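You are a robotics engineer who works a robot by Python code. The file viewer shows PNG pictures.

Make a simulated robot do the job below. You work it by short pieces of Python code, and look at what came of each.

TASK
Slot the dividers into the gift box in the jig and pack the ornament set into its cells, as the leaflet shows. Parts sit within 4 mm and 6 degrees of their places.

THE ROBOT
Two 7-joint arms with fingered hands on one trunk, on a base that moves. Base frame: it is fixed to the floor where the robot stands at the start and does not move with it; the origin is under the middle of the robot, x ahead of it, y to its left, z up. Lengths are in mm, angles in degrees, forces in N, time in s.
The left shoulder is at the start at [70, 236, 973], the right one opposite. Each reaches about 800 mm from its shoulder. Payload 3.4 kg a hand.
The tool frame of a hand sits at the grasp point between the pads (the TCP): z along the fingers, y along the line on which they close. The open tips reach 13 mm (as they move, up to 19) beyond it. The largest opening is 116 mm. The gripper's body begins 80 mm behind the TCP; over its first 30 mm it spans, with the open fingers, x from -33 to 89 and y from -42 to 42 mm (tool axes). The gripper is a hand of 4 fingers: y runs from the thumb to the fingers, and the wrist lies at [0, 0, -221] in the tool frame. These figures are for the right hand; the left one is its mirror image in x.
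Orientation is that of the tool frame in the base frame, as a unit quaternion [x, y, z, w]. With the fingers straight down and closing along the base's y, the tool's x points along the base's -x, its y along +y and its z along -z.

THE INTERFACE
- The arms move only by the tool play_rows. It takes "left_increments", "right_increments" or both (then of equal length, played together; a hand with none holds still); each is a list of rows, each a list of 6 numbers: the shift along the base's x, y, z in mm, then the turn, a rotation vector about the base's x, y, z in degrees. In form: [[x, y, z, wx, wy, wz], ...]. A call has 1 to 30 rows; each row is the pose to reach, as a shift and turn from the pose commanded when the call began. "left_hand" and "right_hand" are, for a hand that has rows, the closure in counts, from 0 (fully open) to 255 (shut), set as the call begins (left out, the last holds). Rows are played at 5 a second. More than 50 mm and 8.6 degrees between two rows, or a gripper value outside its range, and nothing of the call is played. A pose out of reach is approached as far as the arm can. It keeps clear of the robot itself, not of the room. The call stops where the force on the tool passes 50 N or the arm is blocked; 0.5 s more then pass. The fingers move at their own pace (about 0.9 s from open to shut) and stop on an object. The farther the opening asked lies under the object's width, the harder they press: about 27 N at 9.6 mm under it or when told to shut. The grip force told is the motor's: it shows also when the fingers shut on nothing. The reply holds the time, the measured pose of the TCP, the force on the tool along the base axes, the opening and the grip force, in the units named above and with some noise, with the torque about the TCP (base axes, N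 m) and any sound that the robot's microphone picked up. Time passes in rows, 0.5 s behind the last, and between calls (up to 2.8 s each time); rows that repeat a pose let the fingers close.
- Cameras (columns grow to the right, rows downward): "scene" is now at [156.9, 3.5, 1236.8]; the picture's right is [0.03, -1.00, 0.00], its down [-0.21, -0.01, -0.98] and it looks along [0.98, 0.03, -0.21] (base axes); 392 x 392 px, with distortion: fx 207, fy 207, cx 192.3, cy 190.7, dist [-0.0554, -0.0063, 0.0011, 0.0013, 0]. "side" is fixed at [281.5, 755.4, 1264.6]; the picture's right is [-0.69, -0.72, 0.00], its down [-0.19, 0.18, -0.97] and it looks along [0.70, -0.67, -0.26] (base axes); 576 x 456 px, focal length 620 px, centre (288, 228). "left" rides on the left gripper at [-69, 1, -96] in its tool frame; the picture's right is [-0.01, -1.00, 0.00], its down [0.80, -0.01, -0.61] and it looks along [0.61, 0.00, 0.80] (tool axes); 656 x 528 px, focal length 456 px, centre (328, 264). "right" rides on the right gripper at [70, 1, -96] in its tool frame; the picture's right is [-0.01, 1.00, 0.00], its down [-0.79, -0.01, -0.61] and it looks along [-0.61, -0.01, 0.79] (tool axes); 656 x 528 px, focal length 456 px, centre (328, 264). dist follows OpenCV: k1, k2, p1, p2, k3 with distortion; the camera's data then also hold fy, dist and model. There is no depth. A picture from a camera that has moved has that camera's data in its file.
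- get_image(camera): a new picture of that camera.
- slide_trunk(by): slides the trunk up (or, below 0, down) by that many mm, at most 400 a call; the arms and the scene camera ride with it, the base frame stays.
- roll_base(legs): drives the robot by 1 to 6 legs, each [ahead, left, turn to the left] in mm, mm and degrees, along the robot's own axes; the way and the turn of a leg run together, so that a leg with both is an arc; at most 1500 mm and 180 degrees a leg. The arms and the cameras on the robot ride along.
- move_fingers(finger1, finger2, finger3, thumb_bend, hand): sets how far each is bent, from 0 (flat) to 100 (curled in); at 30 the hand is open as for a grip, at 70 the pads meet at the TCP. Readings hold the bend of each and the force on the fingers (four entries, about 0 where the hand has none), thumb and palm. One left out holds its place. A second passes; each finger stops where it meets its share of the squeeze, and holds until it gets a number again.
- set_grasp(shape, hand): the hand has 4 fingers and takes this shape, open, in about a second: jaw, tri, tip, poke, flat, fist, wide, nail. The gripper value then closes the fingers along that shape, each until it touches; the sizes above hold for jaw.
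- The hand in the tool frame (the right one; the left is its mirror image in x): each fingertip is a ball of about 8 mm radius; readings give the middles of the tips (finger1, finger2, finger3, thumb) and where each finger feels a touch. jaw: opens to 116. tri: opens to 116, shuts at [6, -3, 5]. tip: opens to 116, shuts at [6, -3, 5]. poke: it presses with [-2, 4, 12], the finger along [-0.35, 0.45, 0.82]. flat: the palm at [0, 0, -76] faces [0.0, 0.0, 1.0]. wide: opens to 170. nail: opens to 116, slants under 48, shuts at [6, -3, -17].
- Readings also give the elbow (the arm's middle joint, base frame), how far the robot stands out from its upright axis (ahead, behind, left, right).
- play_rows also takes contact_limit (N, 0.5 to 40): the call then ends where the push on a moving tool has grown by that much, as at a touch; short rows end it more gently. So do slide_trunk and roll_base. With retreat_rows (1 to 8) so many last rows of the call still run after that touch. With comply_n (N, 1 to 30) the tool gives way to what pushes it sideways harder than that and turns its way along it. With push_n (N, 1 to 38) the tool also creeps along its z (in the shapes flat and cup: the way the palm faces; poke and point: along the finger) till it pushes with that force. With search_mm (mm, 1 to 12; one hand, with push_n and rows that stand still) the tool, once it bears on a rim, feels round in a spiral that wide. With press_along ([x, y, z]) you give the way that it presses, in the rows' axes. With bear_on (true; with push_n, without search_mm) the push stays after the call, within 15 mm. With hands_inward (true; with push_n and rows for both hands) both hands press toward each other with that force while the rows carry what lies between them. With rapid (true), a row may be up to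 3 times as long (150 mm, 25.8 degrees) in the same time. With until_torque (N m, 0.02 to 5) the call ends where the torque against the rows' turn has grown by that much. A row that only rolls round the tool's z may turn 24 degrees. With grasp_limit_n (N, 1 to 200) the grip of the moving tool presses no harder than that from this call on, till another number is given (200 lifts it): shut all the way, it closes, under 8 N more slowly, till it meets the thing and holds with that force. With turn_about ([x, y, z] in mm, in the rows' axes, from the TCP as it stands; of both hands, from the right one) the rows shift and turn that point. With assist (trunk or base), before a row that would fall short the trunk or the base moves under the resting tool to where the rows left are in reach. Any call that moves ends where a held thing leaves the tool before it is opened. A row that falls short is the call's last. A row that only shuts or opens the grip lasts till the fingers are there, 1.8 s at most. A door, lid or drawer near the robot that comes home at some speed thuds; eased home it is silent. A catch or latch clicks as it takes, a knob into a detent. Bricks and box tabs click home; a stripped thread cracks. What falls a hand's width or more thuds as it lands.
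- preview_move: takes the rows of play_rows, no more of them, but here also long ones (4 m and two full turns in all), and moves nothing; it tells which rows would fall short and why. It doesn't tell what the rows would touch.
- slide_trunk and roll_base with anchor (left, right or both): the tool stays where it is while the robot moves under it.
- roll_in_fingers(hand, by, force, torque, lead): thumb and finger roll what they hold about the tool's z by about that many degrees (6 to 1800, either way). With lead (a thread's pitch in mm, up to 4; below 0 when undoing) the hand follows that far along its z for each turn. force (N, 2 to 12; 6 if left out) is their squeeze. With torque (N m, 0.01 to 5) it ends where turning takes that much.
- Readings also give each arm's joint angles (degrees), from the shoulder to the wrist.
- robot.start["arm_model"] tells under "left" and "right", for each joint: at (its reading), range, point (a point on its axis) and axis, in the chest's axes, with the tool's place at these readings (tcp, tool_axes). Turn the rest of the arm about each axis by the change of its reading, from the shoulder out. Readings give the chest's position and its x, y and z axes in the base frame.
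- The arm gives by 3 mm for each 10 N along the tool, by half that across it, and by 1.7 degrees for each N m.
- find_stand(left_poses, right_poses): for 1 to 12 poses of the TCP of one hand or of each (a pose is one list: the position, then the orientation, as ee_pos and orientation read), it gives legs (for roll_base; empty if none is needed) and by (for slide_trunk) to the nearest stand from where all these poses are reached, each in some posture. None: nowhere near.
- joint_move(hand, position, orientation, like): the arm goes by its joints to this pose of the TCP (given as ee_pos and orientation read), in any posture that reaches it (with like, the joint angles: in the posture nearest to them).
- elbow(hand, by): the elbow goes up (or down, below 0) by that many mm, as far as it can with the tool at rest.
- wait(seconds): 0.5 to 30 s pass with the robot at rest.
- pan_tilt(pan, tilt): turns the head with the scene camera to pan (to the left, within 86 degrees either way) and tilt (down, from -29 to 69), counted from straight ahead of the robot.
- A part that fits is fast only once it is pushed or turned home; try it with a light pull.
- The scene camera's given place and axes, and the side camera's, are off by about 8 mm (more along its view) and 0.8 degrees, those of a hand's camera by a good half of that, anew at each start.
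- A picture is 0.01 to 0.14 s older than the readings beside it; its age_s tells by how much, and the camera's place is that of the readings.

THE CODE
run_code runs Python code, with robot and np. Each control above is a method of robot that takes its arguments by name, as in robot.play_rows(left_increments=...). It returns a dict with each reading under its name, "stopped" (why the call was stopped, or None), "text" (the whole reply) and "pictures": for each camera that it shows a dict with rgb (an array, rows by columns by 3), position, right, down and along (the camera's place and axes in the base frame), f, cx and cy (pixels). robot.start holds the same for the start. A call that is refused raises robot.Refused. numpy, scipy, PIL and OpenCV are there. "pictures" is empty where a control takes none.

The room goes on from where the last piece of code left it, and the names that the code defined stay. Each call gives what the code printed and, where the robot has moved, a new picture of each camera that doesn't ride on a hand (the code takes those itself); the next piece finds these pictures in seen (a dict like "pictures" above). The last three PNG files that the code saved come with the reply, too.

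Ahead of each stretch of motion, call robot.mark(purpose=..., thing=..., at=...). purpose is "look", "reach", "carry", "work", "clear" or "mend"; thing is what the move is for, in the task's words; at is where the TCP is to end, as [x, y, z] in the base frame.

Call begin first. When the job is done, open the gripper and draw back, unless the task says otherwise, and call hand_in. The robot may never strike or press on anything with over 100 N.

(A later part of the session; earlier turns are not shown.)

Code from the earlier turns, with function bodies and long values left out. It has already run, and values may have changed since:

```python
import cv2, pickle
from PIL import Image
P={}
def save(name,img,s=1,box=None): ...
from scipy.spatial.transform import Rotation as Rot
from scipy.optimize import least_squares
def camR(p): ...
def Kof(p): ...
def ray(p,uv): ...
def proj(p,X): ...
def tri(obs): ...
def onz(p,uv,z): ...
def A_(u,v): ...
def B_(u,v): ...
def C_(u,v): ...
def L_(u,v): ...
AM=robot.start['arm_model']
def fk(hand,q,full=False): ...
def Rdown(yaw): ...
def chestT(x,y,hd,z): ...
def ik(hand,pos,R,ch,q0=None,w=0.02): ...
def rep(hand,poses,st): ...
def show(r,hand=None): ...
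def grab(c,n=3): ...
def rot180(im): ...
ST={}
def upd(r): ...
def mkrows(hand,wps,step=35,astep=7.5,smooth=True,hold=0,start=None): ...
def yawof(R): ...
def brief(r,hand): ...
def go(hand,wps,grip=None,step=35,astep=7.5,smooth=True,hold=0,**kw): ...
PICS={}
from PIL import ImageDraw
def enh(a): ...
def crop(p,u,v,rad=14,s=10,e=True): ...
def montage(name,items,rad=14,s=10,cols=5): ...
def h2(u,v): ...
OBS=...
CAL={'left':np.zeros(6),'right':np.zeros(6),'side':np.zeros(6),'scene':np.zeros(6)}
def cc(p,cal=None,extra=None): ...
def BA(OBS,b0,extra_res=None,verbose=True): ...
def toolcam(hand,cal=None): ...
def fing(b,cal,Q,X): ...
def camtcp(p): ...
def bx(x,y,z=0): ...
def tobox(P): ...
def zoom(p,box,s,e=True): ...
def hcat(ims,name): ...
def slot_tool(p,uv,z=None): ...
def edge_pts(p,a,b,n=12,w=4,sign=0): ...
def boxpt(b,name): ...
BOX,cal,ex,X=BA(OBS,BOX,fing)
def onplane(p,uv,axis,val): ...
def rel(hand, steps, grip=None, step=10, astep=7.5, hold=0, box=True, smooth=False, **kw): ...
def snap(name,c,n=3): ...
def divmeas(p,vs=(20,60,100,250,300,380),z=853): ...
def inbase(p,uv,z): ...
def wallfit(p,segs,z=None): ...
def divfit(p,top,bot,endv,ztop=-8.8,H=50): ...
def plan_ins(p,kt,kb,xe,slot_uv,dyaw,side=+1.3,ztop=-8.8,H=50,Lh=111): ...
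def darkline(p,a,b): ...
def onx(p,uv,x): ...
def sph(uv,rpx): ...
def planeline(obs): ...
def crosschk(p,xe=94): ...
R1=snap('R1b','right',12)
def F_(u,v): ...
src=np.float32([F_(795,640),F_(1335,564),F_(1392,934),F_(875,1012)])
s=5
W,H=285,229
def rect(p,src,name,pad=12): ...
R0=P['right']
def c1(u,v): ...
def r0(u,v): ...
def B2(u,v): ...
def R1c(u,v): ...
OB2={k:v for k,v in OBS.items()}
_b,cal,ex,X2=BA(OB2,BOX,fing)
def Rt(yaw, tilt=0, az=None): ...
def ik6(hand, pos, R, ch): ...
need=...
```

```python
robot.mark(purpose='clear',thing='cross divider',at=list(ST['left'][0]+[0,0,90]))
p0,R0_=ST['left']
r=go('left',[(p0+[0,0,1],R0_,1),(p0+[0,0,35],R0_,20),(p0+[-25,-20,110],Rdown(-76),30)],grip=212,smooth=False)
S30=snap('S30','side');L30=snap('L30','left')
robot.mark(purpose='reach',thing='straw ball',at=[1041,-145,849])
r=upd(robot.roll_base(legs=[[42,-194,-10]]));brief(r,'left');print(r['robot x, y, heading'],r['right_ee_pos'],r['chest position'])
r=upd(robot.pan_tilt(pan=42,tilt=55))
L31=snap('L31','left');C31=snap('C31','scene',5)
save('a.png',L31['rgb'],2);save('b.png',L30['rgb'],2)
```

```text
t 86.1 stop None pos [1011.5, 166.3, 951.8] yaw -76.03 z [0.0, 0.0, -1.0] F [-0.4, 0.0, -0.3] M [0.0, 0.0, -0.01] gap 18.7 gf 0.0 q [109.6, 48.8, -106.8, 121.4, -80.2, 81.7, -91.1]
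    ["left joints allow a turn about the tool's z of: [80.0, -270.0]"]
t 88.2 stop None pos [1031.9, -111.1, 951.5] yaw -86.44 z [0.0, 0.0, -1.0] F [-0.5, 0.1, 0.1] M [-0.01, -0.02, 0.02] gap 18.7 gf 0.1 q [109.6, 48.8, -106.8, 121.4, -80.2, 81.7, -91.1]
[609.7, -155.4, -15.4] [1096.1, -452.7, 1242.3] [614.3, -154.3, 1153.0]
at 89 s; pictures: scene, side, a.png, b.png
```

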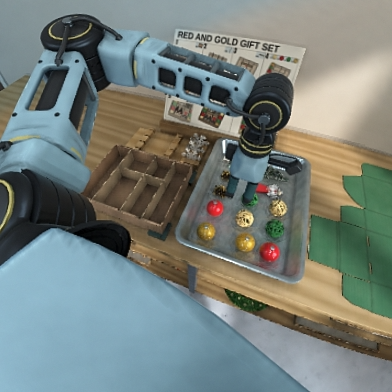

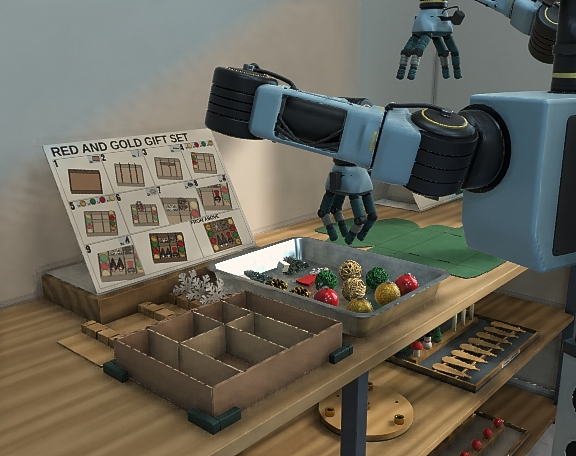

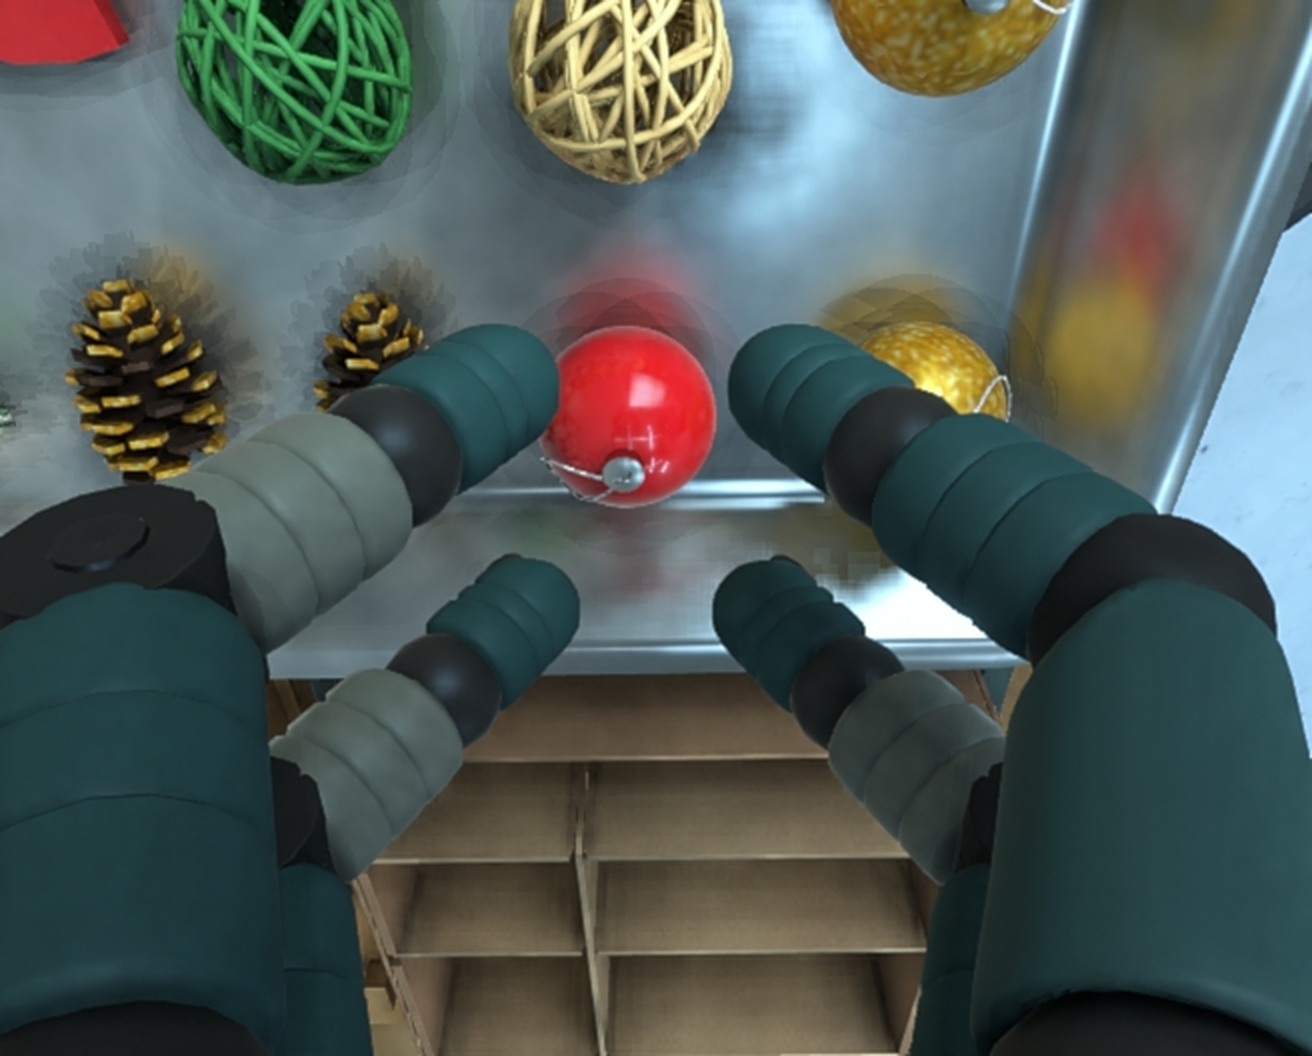

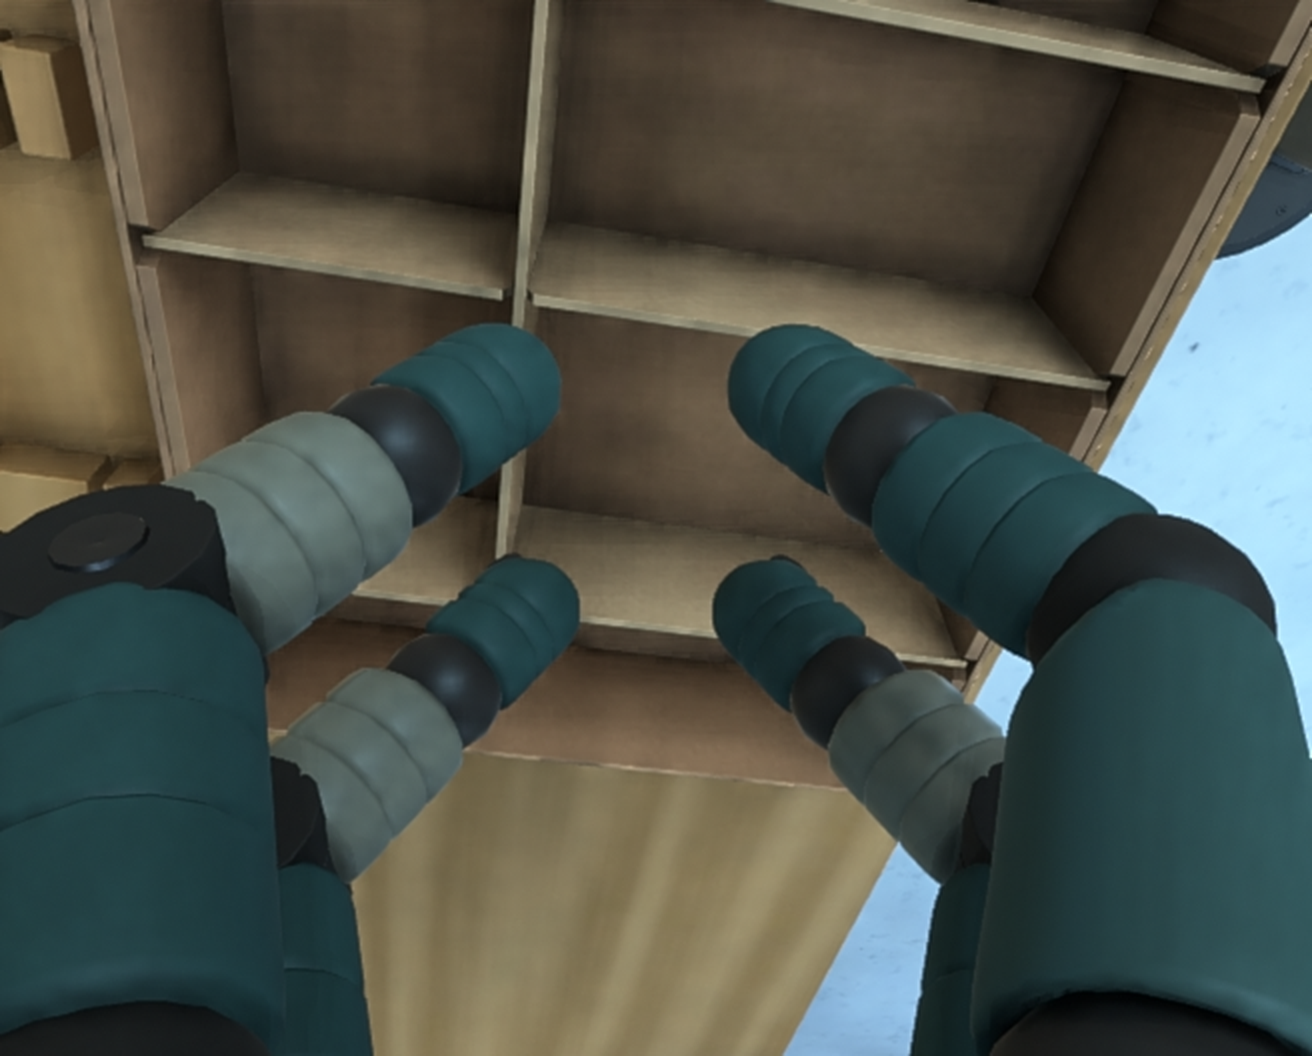

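```python
from scipy.ndimage import map_coordinates
def sphere_outline(c,X,R,n=72):
    o=np.array(c['position']);d=X-o;D=np.linalg.norm(d);d/=D;a=np.cross(d,camR(c)[1]);a/=np.linalg.norm(a);b=np.cross(d,a)
    s=R/D;th=np.linspace(0,2*np.pi,n,endpoint=False)
    return proj(c,o+100*(np.sqrt(1-s*s)*d+s*(np.outer(np.cos(th),a)+np.outer(np.sin(th),b))))
def ballmask(rgb,kind):
    f=cv2.GaussianBlur(rgb.astype(np.float32),(0,0),.7);R,G,B=f[...,0],f[...,1],f[...,2];S=R+G+B+20
    if kind=='red':return (R-G)/S
    if kind=='green':return (G-(R+B)/2)/S
    return (R+G*.5-1.5*B)/S
def ballfit(p,X0,kind,R=24.6,z=None,w=6,draw=None,freeR=False,ex=None):
    c=cc(p);X=np.array(X0,float);m=ballmask(p['rgb'],kind);Rr=R
    for it,ww in enumerate((w*2,w,3)):
        O=sphere_outline(c,X,Rr,90);ctr=proj(c,X);E=[];Wt=[]
        for q in O:
            nrm=(q-ctr)/np.linalg.norm(q-ctr);ts=np.arange(-ww,ww+.01,.25);pp=q+ts[:,None]*nrm
            if pp[:,0].min()<0 or pp[:,1].min()<0 or pp[:,0].max()>m.shape[1]-1 or pp[:,1].max()>m.shape[0]-1: continue
            if ex is not None and ex[int(q[1]),int(q[0])]:continue
            g=-np.gradient(map_coordinates(m,[pp[:,1],pp[:,0]],order=1));i=np.argmax(g);E.append(pp[i]);Wt.append(g[i])
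        E=np.array(E);Wt=np.array(Wt);E=E[Wt>np.percentile(Wt,25)]
        D=np.array([ray(c,q)[1] for q in E]);o=np.array(c['position'])
        def un(v):
            if z is None:return v[:3],R
            return np.array([v[0],v[1],z]),(v[2] if freeR else R)
        def f(v):
            Y,r_=un(v);return np.r_[np.linalg.norm(np.cross(Y-o,D),axis=1)-r_,1e-4*v[2]]
        s=least_squares(f,X if z is None else [X[0],X[1],Rr],loss='cauchy',f_scale=.4);X,Rr=un(s.x)
    if draw is not None:
        for q in E:cv2.circle(draw,(int(q[0]*2+.5),int(q[1]*2+.5)),1,(255,0,255),-1)
        cv2.polylines(draw,[np.int32(sphere_outline(c,X,Rr)*2+1)],True,(0,255,255),1)
    return X,Rr,np.median(np.abs(s.fun))
def big(p): return cv2.resize(p['rgb'],None,fx=2,fy=2,interpolation=cv2.INTER_CUBIC)
def fingermask(p):
    f=cv2.GaussianBlur(p['rgb'].astype(np.float32),(0,0),1);R,G,B=f[...,0],f[...,1],f[...,2]
    m=((B>R*1.35)&(G>R*1.3)&(B>G*.85)&(B<G*1.25)).astype(np.uint8)
    return cv2.dilate(cv2.morphologyEx(m,cv2.MORPH_OPEN,np.ones((5,5),np.uint8)),np.ones((9,9),np.uint8))>0
BALL={k:X2[k].copy() for k in('gold1','gold2','red1','red2','rat1','rat2','grn1','grn2')}
KIND={'go':'gold','re':'red','ra':'gold','gr':'green'}
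dr=big(L31)
for n in('red1','rat1','grn1','gold2'):
    print(n,BALL[n],ballfit(L31,BALL[n],KIND[n[:2]],z=829,freeR=True,draw=dr,ex=fingermask(L31)))
c=cc(L31)
for y,z in((-142.4,855),(-80,853),(-13.4,853)):
    q=proj(c,np.array([bx(-110,y,z),bx(110,y,z)]));cv2.polylines(dr,[np.int32(q*2+1)],False,(0,255,0),1)
q=proj(c,np.array([bx(30.5,-85,853),bx(30.5,85,853)]));cv2.polylines(dr,[np.int32(q*2+1)],False,(0,255,0),1)
save('a.png',dr)
print('loop red1',onz(c,h2(622,472),857),onz(c,h2(543,458),840))
```

```text
red1 [1034.2  -57.7  829.9] (array([1034.7,  -57.5,  829. ]), np.float64(23.23212399936096), np.float64(0.15194849690654877))
rat1 [1040.7 -144.9  827.7] (array([1040.6, -145.2,  829. ]), np.float64(24.104598773676486), np.float64(0.2004144710724951))
grn1 [1109.2 -138.7  828.7] (array([1110.9, -137.3,  829. ]), np.float64(21.61889122401093), np.float64(0.2562974227919099))
gold2 [ 973.  -167.7  829.7] (array([ 973.8, -168. ,  829. ]), np.float64(24.27689478798384), np.float64(0.09192624396024485))
loop red1 [1035.5  -57.8  857. ] [1056.9  -49.6  840. ]
at 89 s; pictures: a.png
```

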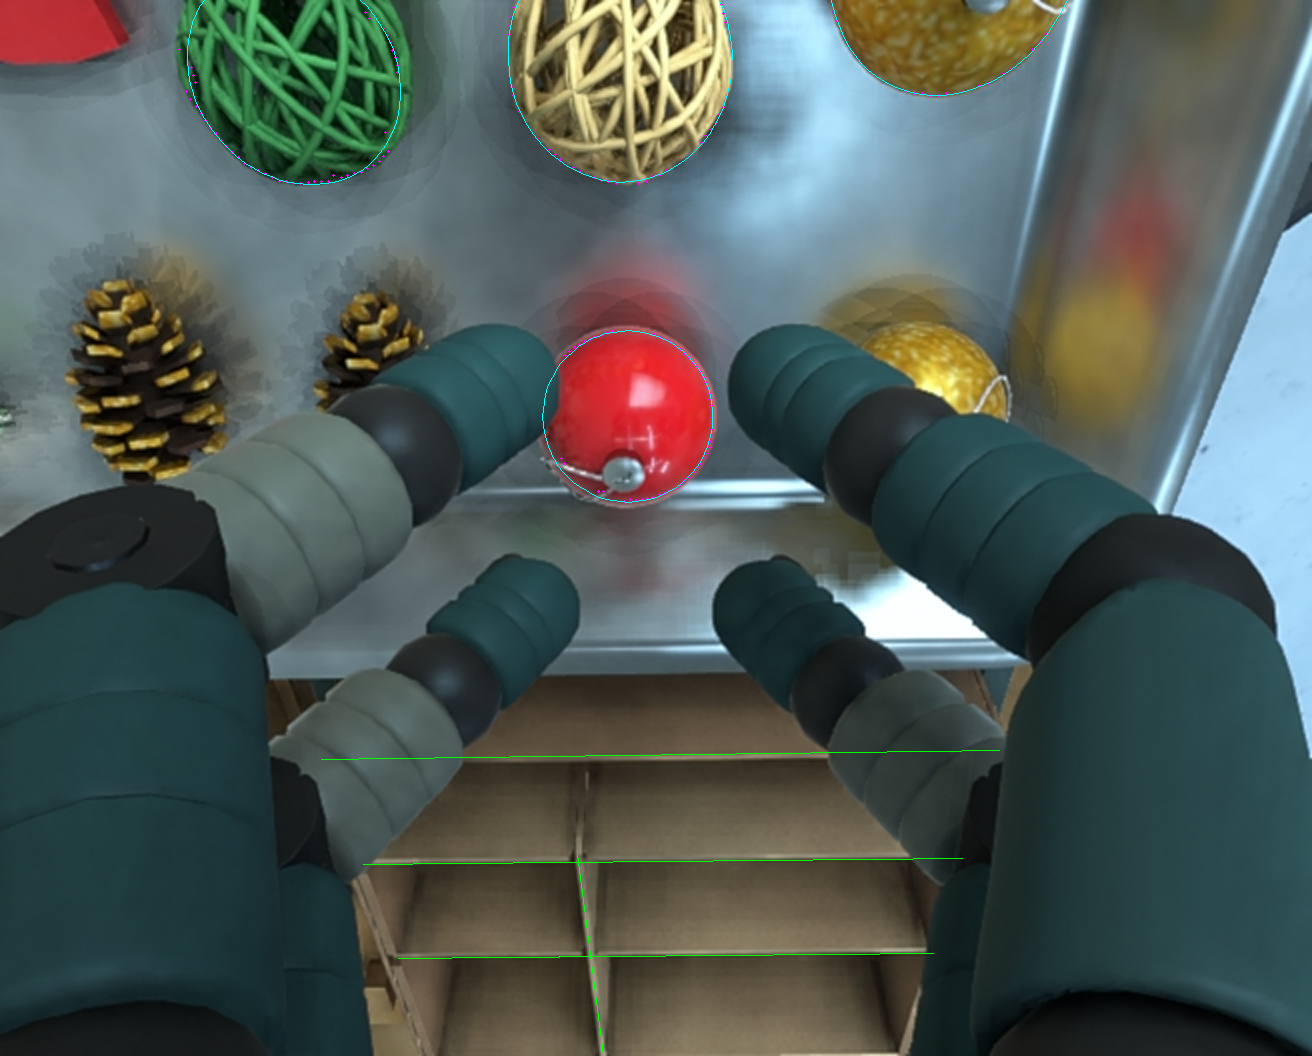

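```python
def cl(gap): return int(round(255*(1-gap/116)))
BALL['rat1'][:]=[1040.6,-145.2,828.6];BALL['red1'][:]=[1034.7,-57.5,828.6];BALL['gold2'][:]=[973.8,-168,828.6];BALL['grn1'][:]=[1109.8,-138,828.6]
B=BALL['rat1']
r=go('left',[(B+[0,0,65],Rdown(-85),30),(B+[0,0,19.3],None,18)],grip=cl(42))
L32=snap('L32','left')
r=rel('left',[(0,0,0)],grip=255,grasp_limit_n=6)
print(r['left_fingertips'],r['left_finger forces'])
L33=snap('L33','left');S33=snap('S33','side')
save('a.png',L32['rgb'],1.5);save('b.png',L33['rgb'],1.5);zoom(S33,(300,200,420,320),7).save('c.png')
```

```text
t 91.1 stop None pos [1039.1, -146.0, 849.1] yaw -85.22 z [-0.001, 0.001, -1.0] F [-0.3, 1.1, -0.2] M [0.02, -0.01, 0.01] gap 41.0 gf 0.0 q [97.0, 38.8, -112.4, 113.1, -92.1, 71.2, -86.5]
    ["left joints allow a turn about the tool's z of: [80.0, -260.0]"]
t 92.6 stop None pos [1039.2, -144.3, 851.1] yaw -84.81 z [0.0, -0.003, -1.0] F [0.1, 0.9, 3.0] M [0.07, -0.01, 0.02] gap 17.3 gf 5.1 q [97.1, 38.8, -112.3, 113.1, -92.0, 71.3, -86.2]
    ["left joints allow a turn about the tool's z of: [80.0, -260.0]"]
   box [   2.9 -339.8  851.1]
[[-19.2, 15.1, 3.4], [18.9, 14.4, 4.6], [18.8, -15.6, 3.8], [-19.1, -15.7, 4.9]] [4.6, 4.5, 4.3, 0.1, 3.7, 0.1]
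at 93 s; pictures: scene, side, a.png, b.png, c.png
```

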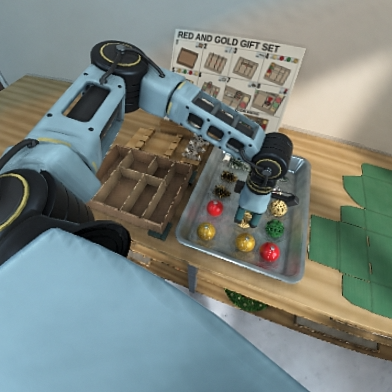

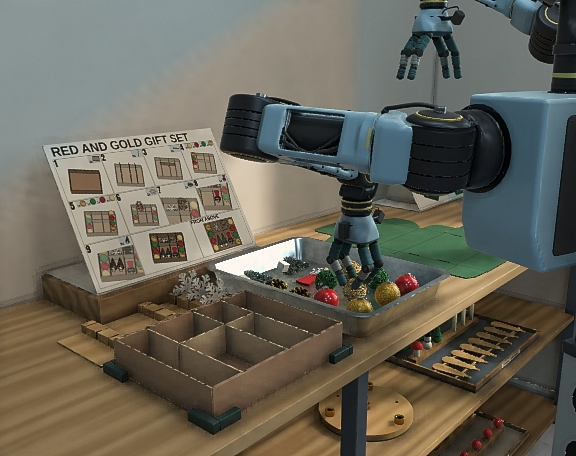

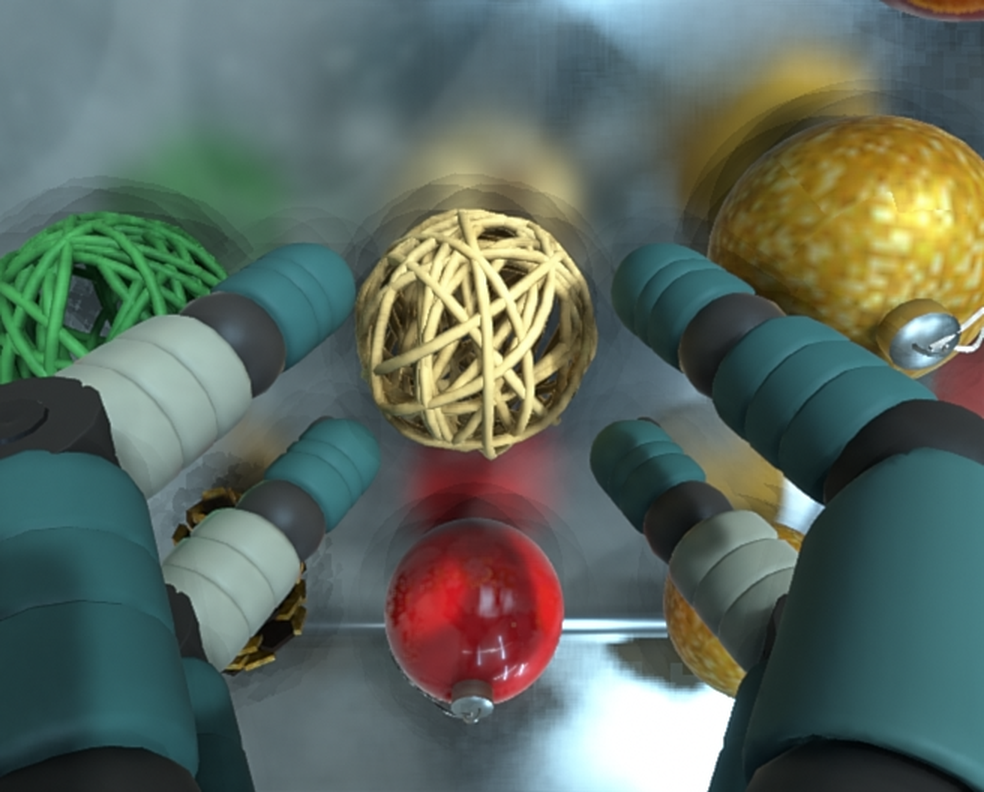

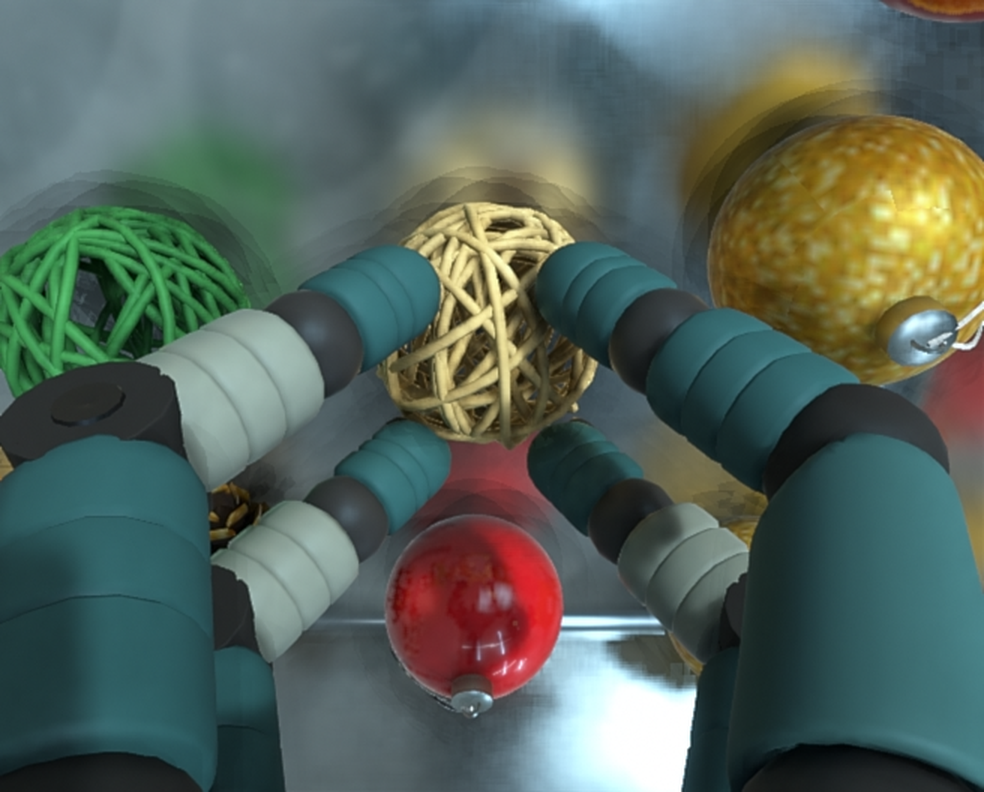

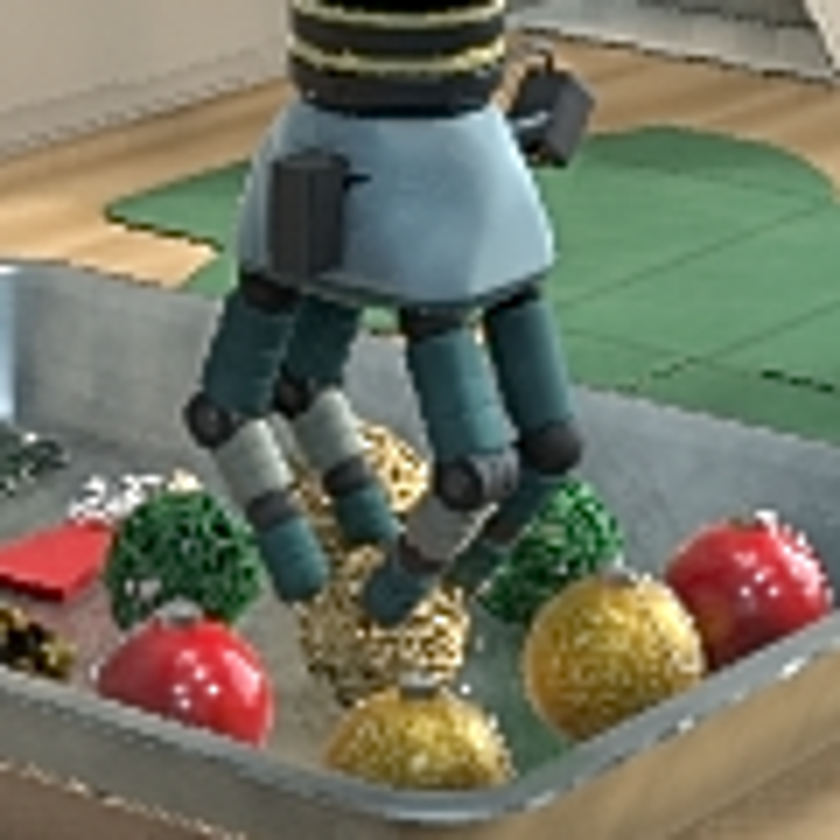

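```python
dr=big(L32)
for n in('rat1','red1'):
    Xa,ra,_=ballfit(L31,BALL[n],KIND[n[:2]],z=829,freeR=True,ex=fingermask(L31))
    Xb,rb,_=ballfit(L32,BALL[n],KIND[n[:2]],z=829,freeR=True,draw=dr,ex=fingermask(L32),w=8)
    print(n,Xa,ra,Xb,rb,tri([(cc(L31),proj(cc(L31),Xa)),(cc(L32),proj(cc(L32),Xb))]))
print(camtcp(L32)[0],camtcp(L33)[0])
save('a.png',dr)
```

```text
rat1 [1040.6 -145.2  829. ] 24.092544877875596 [1041.5 -146.9  829. ] 23.50117442619771 (array([1041.1, -144.4,  824.9]), [np.float64(0.3696577078725561), np.float64(0.36965770787263236)])
red1 [1034.8  -57.5  829. ] 23.255751478798366 [1035.1  -57.6  829. ] 23.35758334671379 (array([1034.9,  -57.3,  828.8]), [np.float64(0.18537395211161187), np.float64(0.18537395211138372)])
[1039.8 -145.6  848.3] [1039.6 -145.4  850.8]
at 93 s; pictures: a.png
```

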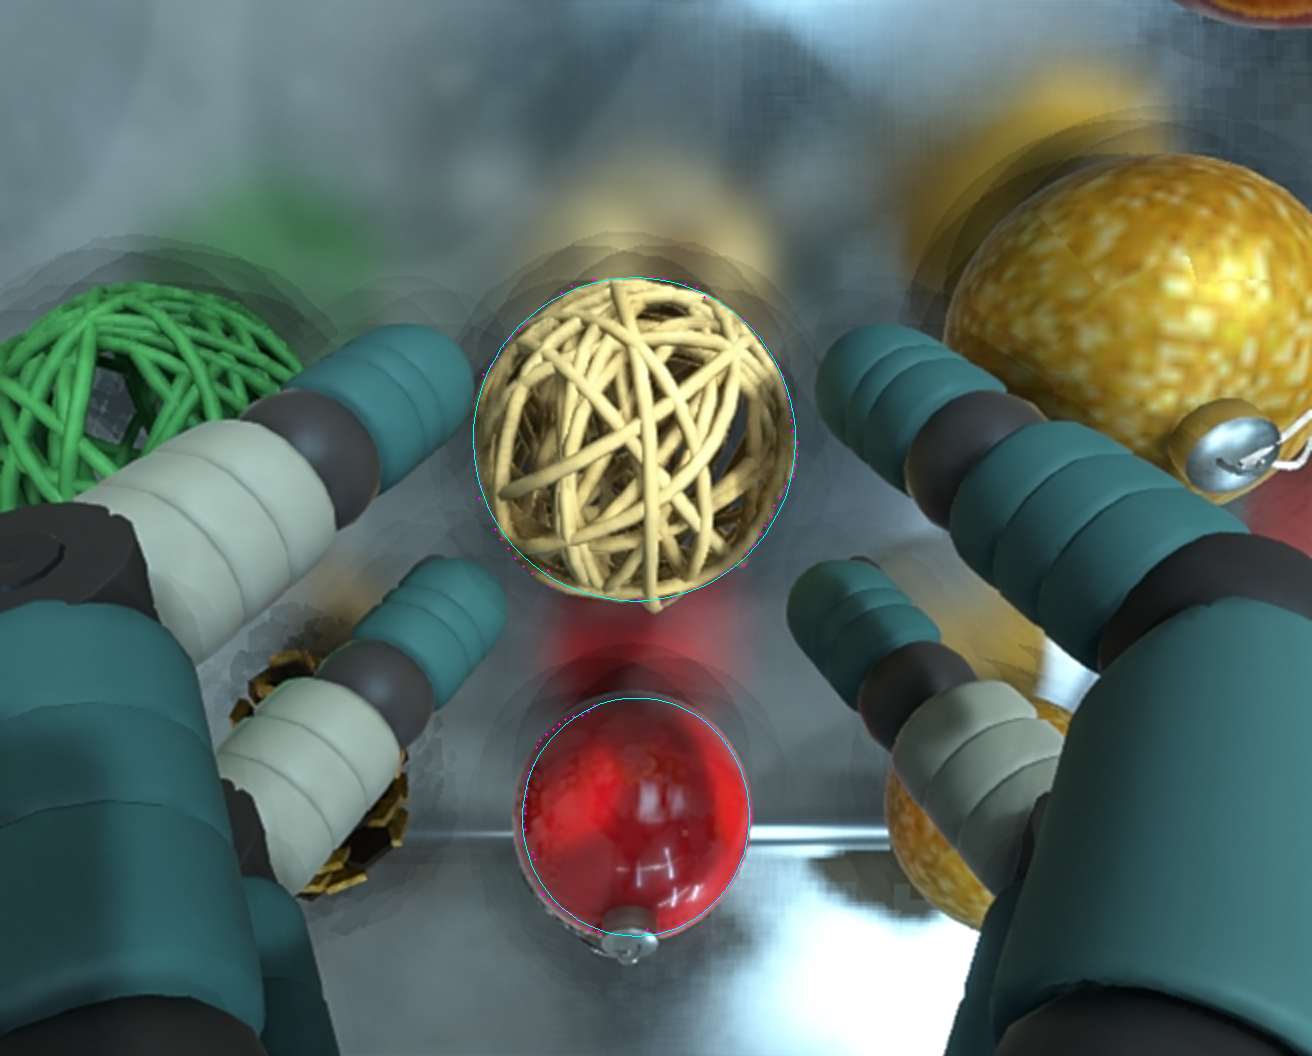

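```python
robot.mark(purpose='mend',thing='straw ball',at=[1040.5,-145,843])
r=go('left',[(np.array([1040.3,-145,849]),None,3),(np.array([1040.3,-145,843]),None,4)],grip=cl(38),smooth=False)
r=rel('left',[(0,0,0)],grip=255,grasp_limit_n=6)
print(r['left_fingertips'],r['left_finger forces'])
L34=snap('L34','left')
def inhand(p,kind,X0=(0,0,18),R=24.2,z=None):
    t,Re=camtcp(p);dr=big(p)
    X,_,res=ballfit(p,t+Re.apply(X0),kind,R=R,draw=dr,ex=fingermask(p),w=6,z=z)
    save('ih.png',dr[200:800,300:1000]);return Re.inv().apply(X-t),X,res
print(inhand(L34,'gold'))
```

```text
t 93.7 stop None pos [1040.2, -144.2, 841.8] yaw -84.73 z [0.0, 0.0, -1.0] F [0.2, 0.0, 0.5] M [0.02, -0.01, 0.0] gap 38.5 gf 0.0 q [97.5, 38.2, -114.2, 112.5, -92.1, 69.6, -86.2]
    ["left joints allow a turn about the tool's z of: [80.0, -260.0]"]
t 94.8 stop None pos [1041.0, -144.0, 841.9] yaw -84.73 z [0.001, -0.001, -1.0] F [0.1, 1.4, 2.8] M [-0.03, 0.02, 0.02] gap 28.2 gf 4.5 q [97.6, 38.2, -114.1, 112.5, -92.1, 69.7, -86.2]
    ["left joints allow a turn about the tool's z of: [80.0, -260.0]"]
   box [   4.7 -339.7  841.9]
[[-19.2, 22.8, 4.6], [19.0, 19.3, 3.9], [18.7, -18.6, 4.5], [-19.7, -20.7, 4.1]] [4.0, 3.8, 2.7, 0.0, 4.1, 0.0]
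(array([-1.6,  0.2, 16. ]), array([1041.2, -145.9,  825.9]), np.float64(0.3303965494736225))
at 95 s; pictures: scene, side, ih.png
```

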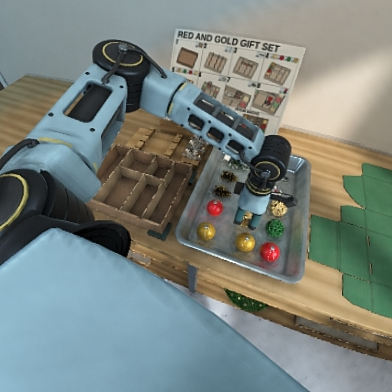

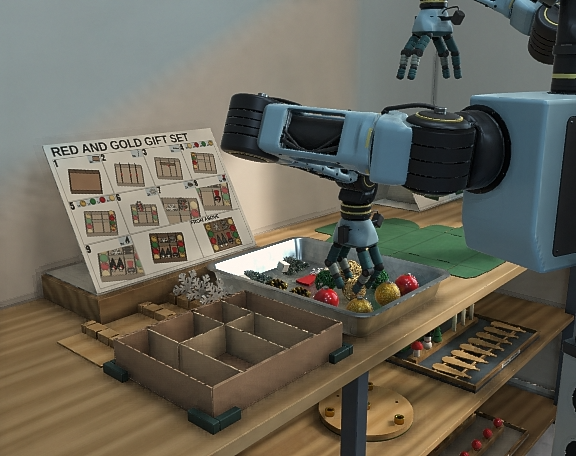

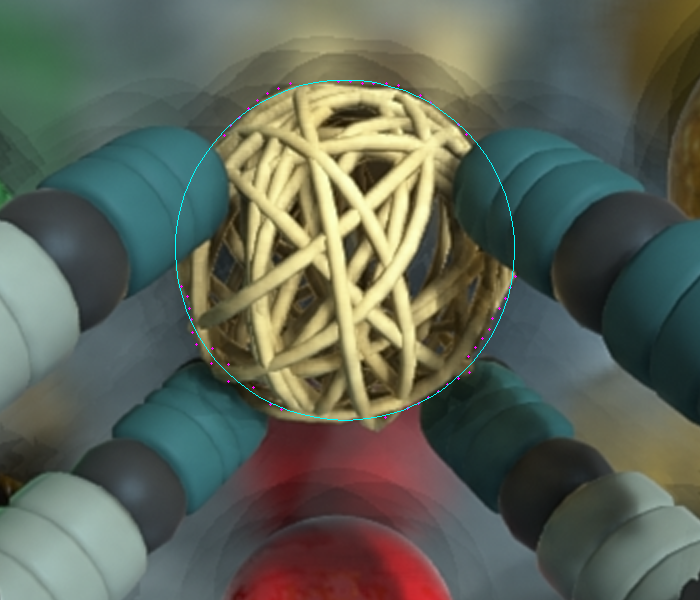

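```python
def tcp_for(X,R,off): return np.array(X,float)-R.apply(off)
off=np.array([0,0,16.])
Rp=Rt(-85,17,5)
T=tcp_for(bx(-80,111,886),Rp,off)
p0,R0_=ST['left']
wps=[(p0+[0,0,12],R0_,8),(p0+[0,0,50],R0_,20),(p0+[-12,45,80],Rdown(-85),30),(T+[12,-50,15],Rt(-85,15,5),42),(T,Rp,25)]
print(robot.preview_move(left_increments=mkrows('left',wps))['text'])
robot.mark(purpose='carry',thing='straw ball',at=list(tcp_for(bx(-80,111,827),Rp,off)))
r=go('left',wps)
L35=snap('L35','left');S35=snap('S35','side')
print(r['left_fingertips'],r['left_finger forces'],inhand(L35,'gold'))
save('a.png',L35['rgb'],2);zoom(S35,(140,280,320,430),6).save('b.png')
```

```text
every row is in reach
left fingertips at the last pose, as now bent (base frame): [[943.0, 280.0, 890.0], [937.0, 318.0, 890.0], [901.0, 315.0, 902.0], [902.0, 277.0, 902.0]]
t 96.2 stop stopped in row 5 (left hand): the held thing left the tool; the commanded pose is now the measured one pos [1042.8, -146.0, 866.8] yaw -84.73 z [0.0, 0.0, -1.0] F [0.2, 0.3, 0.3] M [0.01, 0.02, -0.01] gap 6.8 gf 0.0 q [99.5, 39.2, -111.6, 113.5, -89.5, 72.7, -86.9]
    ["left joints allow a turn about the tool's z of: [80.0, -260.0]", 'stopped in row 5 (left hand): the held thing left the tool; the commanded pose is now the measured one']
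[[-19.1, 11.8, 5.0], [19.2, 10.4, 5.0], [18.7, -11.2, 4.2], [-19.1, -11.2, 4.9]] [0.0, 0.1, 0.0, 0.0, 0.0, 0.0] (array([-2.2, -1.7, 13. ]), array([1040.6, -147.9,  853.6]), np.float64(0.3740756516718946))
at 96 s; pictures: scene, side, ih.png, a.png, b.png
```

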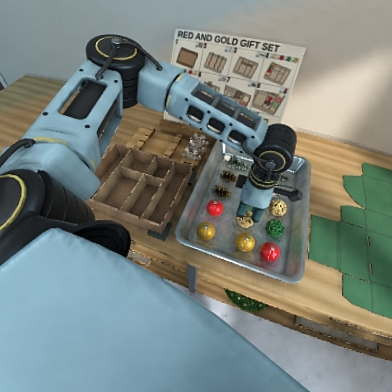

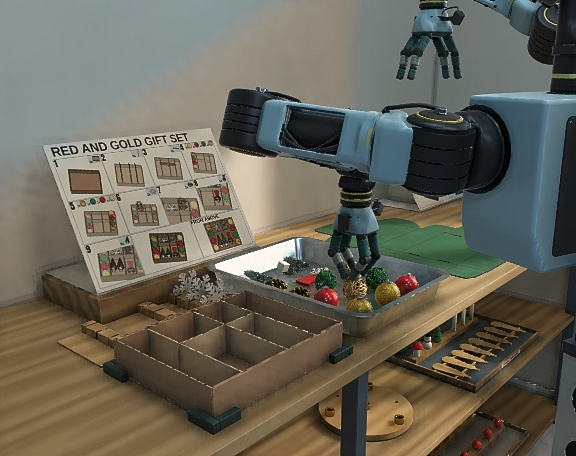

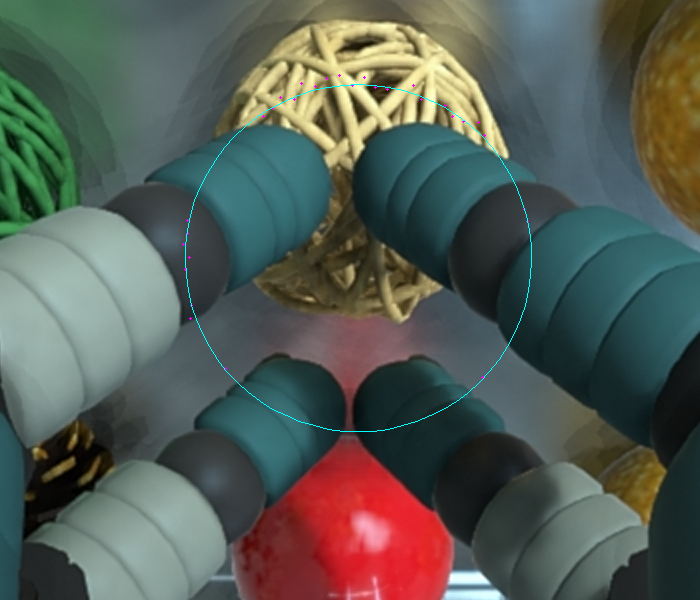

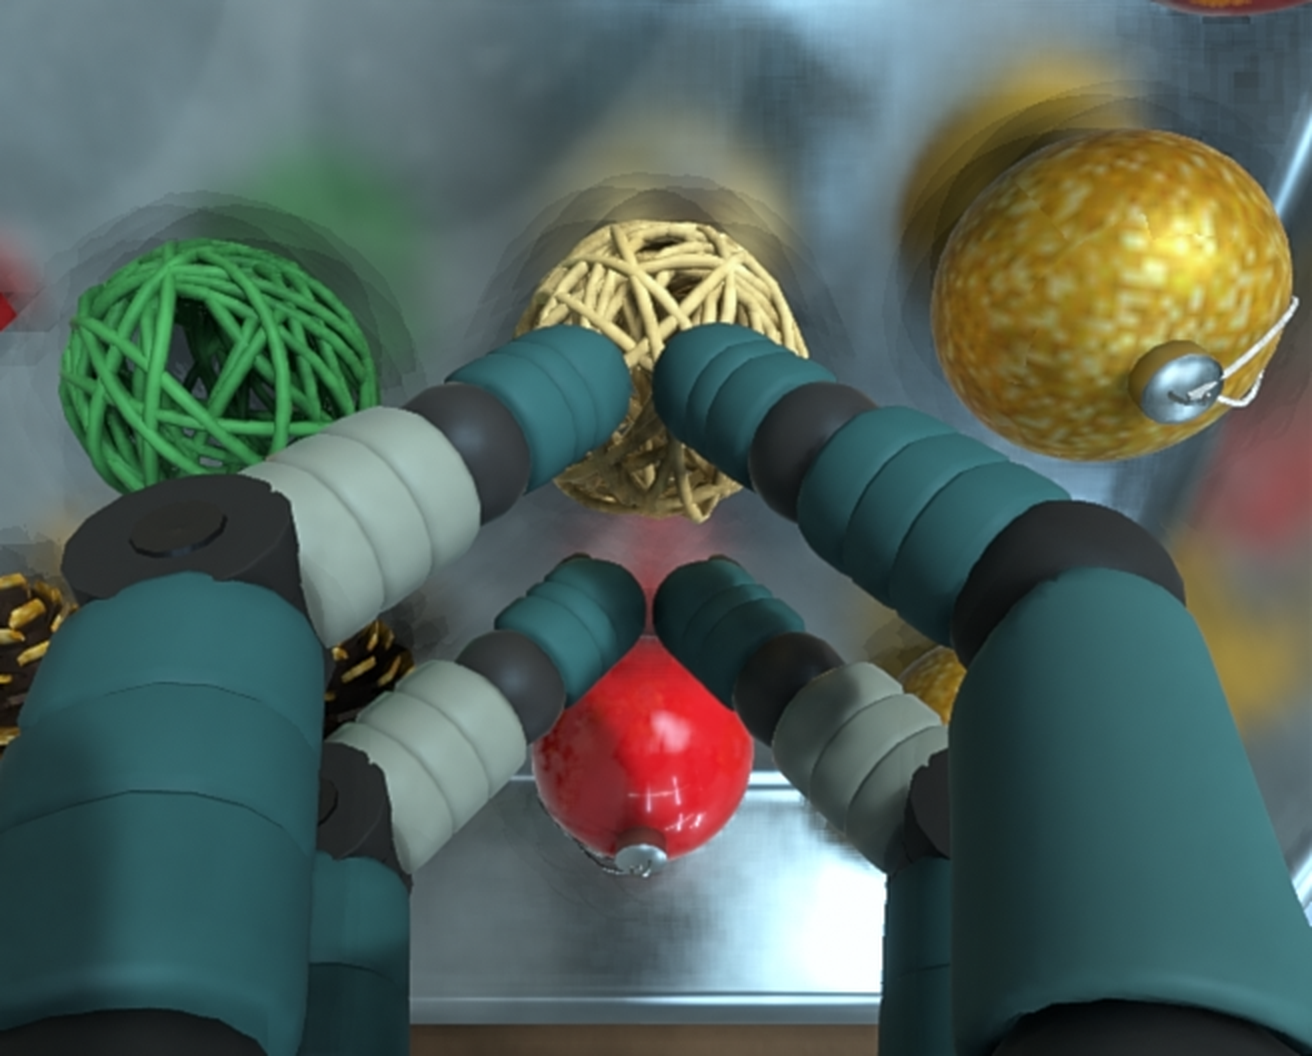

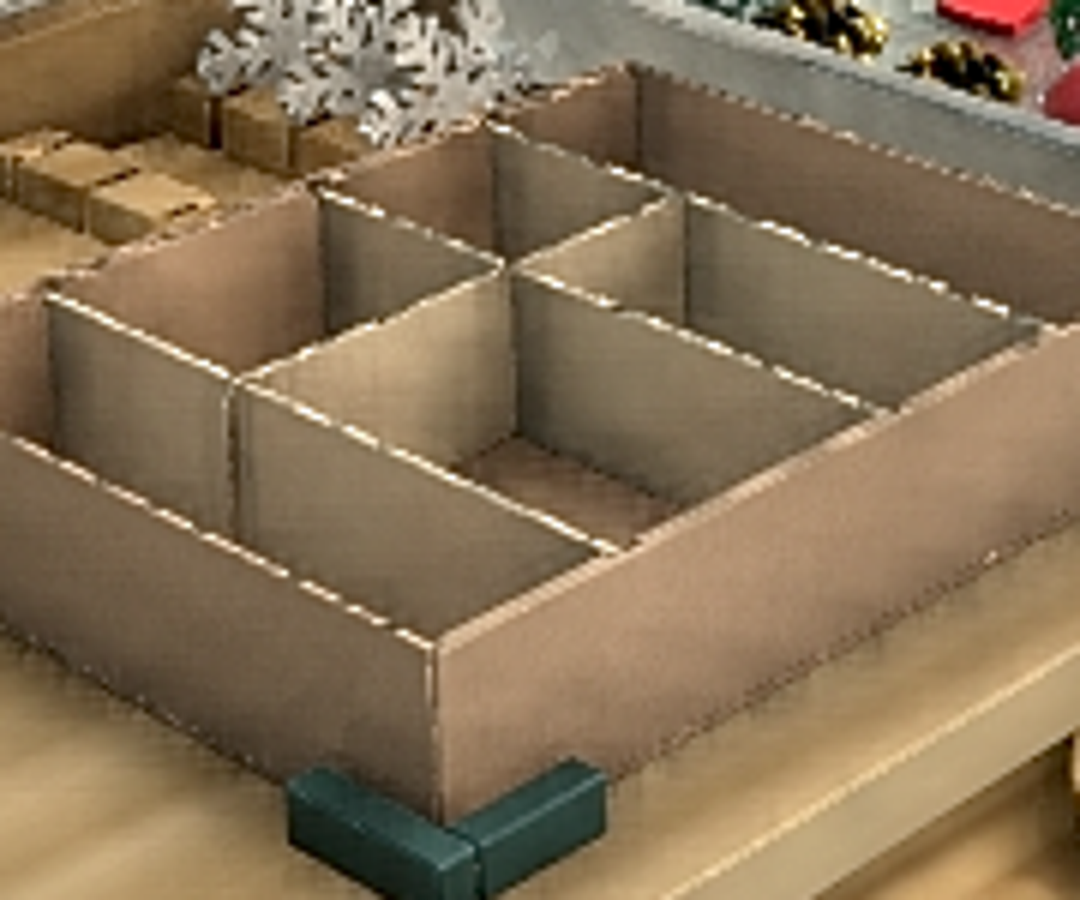

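```python
Xb,_,_=ballfit(L35,[1039,-146,826],'gold',R=24.2,z=826,ex=fingermask(L35),w=6);print(Xb)
robot.mark(purpose='mend',thing='straw ball',at=[Xb[0],Xb[1],832])
r=go('left',[(Xb+[0,0,36],None,4),(Xb+[0,0,6],None,12)],grip=cl(43),smooth=False)
r=rel('left',[(0,0,0)],grip=255,grasp_limit_n=6)
print(r['left_fingertips'],r['left_finger forces'])
L36=snap('L36','left');print(inhand(L36,'gold',(0,0,6)))
robot.mark(purpose='carry',thing='straw ball',at=list(bx(-80,111,860)))
r=rel('left',[(0,0,25)],step=10)
print(r['left_fingertips'],r['left_finger forces'])
L37=snap('L37','left');print(inhand(L37,'gold',(0,0,6)))
```

```text
[1040.4 -147.8  826. ]
t 97.9 stop None pos [1040.8, -145.5, 829.7] yaw -84.73 z [0.0, 0.0, -1.0] F [-0.7, -0.7, -0.6] M [-0.02, -0.01, 0.02] gap 42.7 gf 0.0 q [95.4, 37.7, -113.9, 111.7, -93.8, 69.2, -85.8]
    ["left joints allow a turn about the tool's z of: [80.0, -260.0]"]
t 98.9 stop None pos [1040.8, -145.3, 829.6] yaw -84.73 z [0.0, 0.0, -1.0] F [-0.3, -0.4, -0.2] M [0.01, 0.0, -0.02] gap 30.4 gf 5.7 q [95.4, 37.7, -113.9, 111.8, -93.9, 69.2, -85.8]
    ["left joints allow a turn about the tool's z of: [80.0, -260.0]"]
   box [   4.4 -341.   829.6]
[[-18.6, 22.9, 5.3], [18.8, 22.9, 3.5], [19.5, -23.6, 4.2], [-18.9, -22.0, 4.7]] [4.9, 4.3, 5.6, 0.0, 3.8, 0.1]
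(array([ 1.2, -0.3,  3.1]), array([1040.3, -145.1,  826.6]), np.float64(0.33170810718091204))
t 100.2 stop None pos [1039.4, -148.0, 854.1] yaw -84.73 z [0.001, -0.001, -1.0] F [0.1, 0.0, -0.2] M [0.0, -0.02, -0.03] gap 30.2 gf 4.6 q [97.7, 38.6, -111.9, 113.1, -91.3, 71.8, -86.1]
    ["left joints allow a turn about the tool's z of: [80.0, -260.0]"]
   box [   2.8 -343.5  854.1]
[[-18.1, 21.8, 3.8], [19.0, 21.8, 4.0], [19.2, -25.3, 5.4], [-19.4, -19.7, 3.3]] [4.5, 3.3, 6.0, 0.0, 2.0, 0.0]
(array([ 0.8, -1.6,  2.3]), array([1038.7, -147.5,  851.8]), np.float64(0.2331921067524636))
at 100 s; pictures: scene, side, ih.png
```

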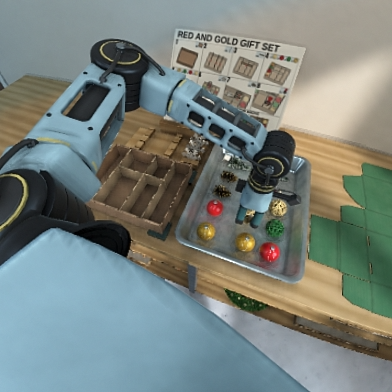

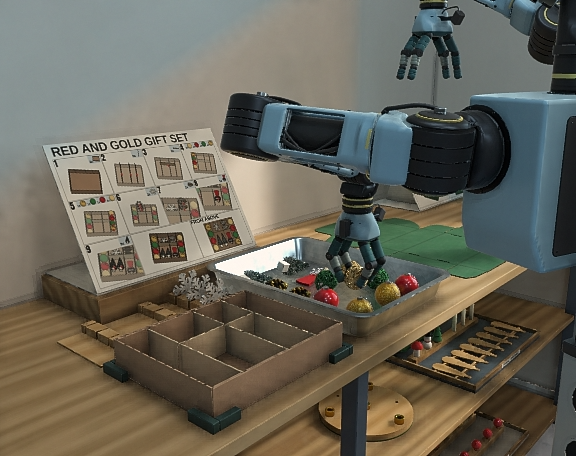

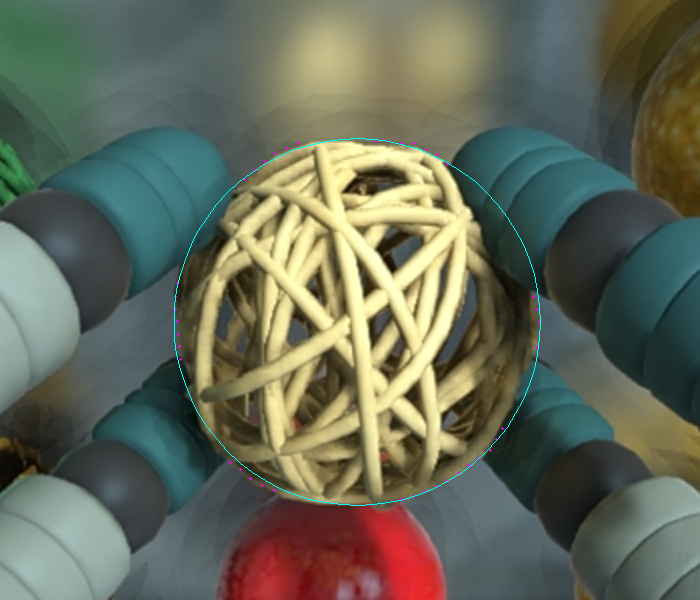

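```python
off=np.array([0.5,-1,2.5])
Rp=Rt(-85,20,5)
T=tcp_for(bx(-77.3,111,884),Rp,off)
p0,R0_=ST['left']
wps=[(p0+[0,0,25],R0_,20),(p0+[-14,50,55],Rdown(-85),32),(T+[12,-50,15],Rt(-85,18,5),42),(T,Rp,25)]
r=go('left',wps)
L38=snap('L38','left');S38=snap('S38','side')
print(r['left_fingertips'],r['left_finger forces']);o_,X_,_=inhand(L38,'gold',(0,0,3));print(o_,tobox(X_))
def boxlines(p,dr=None,dx=0,dy=0):
    c=cc(p);dr=big(p) if dr is None else dr
    def ln(a,b,col=(0,255,0)):
        P_=np.array([bx(*(np.array(a)*(1-s)+np.array(b)*s+[dx,dy,0])) for s in np.linspace(0,1,30)]);dep=(P_-c['position'])@c['along'];P_=P_[dep>20]
        if len(P_)>1:cv2.polylines(dr,[np.int32(np.clip(proj(c,P_),-3000,3000)*2+1)],False,col,1)
    for y in(81,-13.4,-80):ln((-108,y,852.7),(108,y,852.7))
    ln((30.8,-84,852.7),(30.8,85,852.7))
    for y in(140,-140):ln((-108,y,855),(108,y,855))
    for x in(108,-108):ln((x,-140,855),(x,140,855))
    return dr
save('a.png',boxlines(L38));zoom(S38,(140,280,320,430),6).save('b.png')
```

```text
t 103.8 stop None pos [921.7, 299.5, 888.0] yaw -85.08 z [-0.343, -0.035, -0.939] F [-0.4, -0.3, -0.9] M [0.02, 0.02, 0.02] gap 29.0 gf 5.9 q [89.1, 120.4, -99.6, 114.6, -88.6, 99.6, -165.5]
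    ["left joints allow a turn about the tool's z of: [0.0, -330.0]"]
[[-18.1, 21.8, 3.8], [19.0, 21.8, 4.0], [19.2, -25.3, 5.4], [-19.4, -19.7, 3.3]] [4.8, 3.9, 6.1, 0.0, 2.4, 0.0]
[ 0.5 -1.6  2.7] [-77.6 112.5 885.1]
at 104 s; pictures: scene, side, ih.png, a.png, b.png
```

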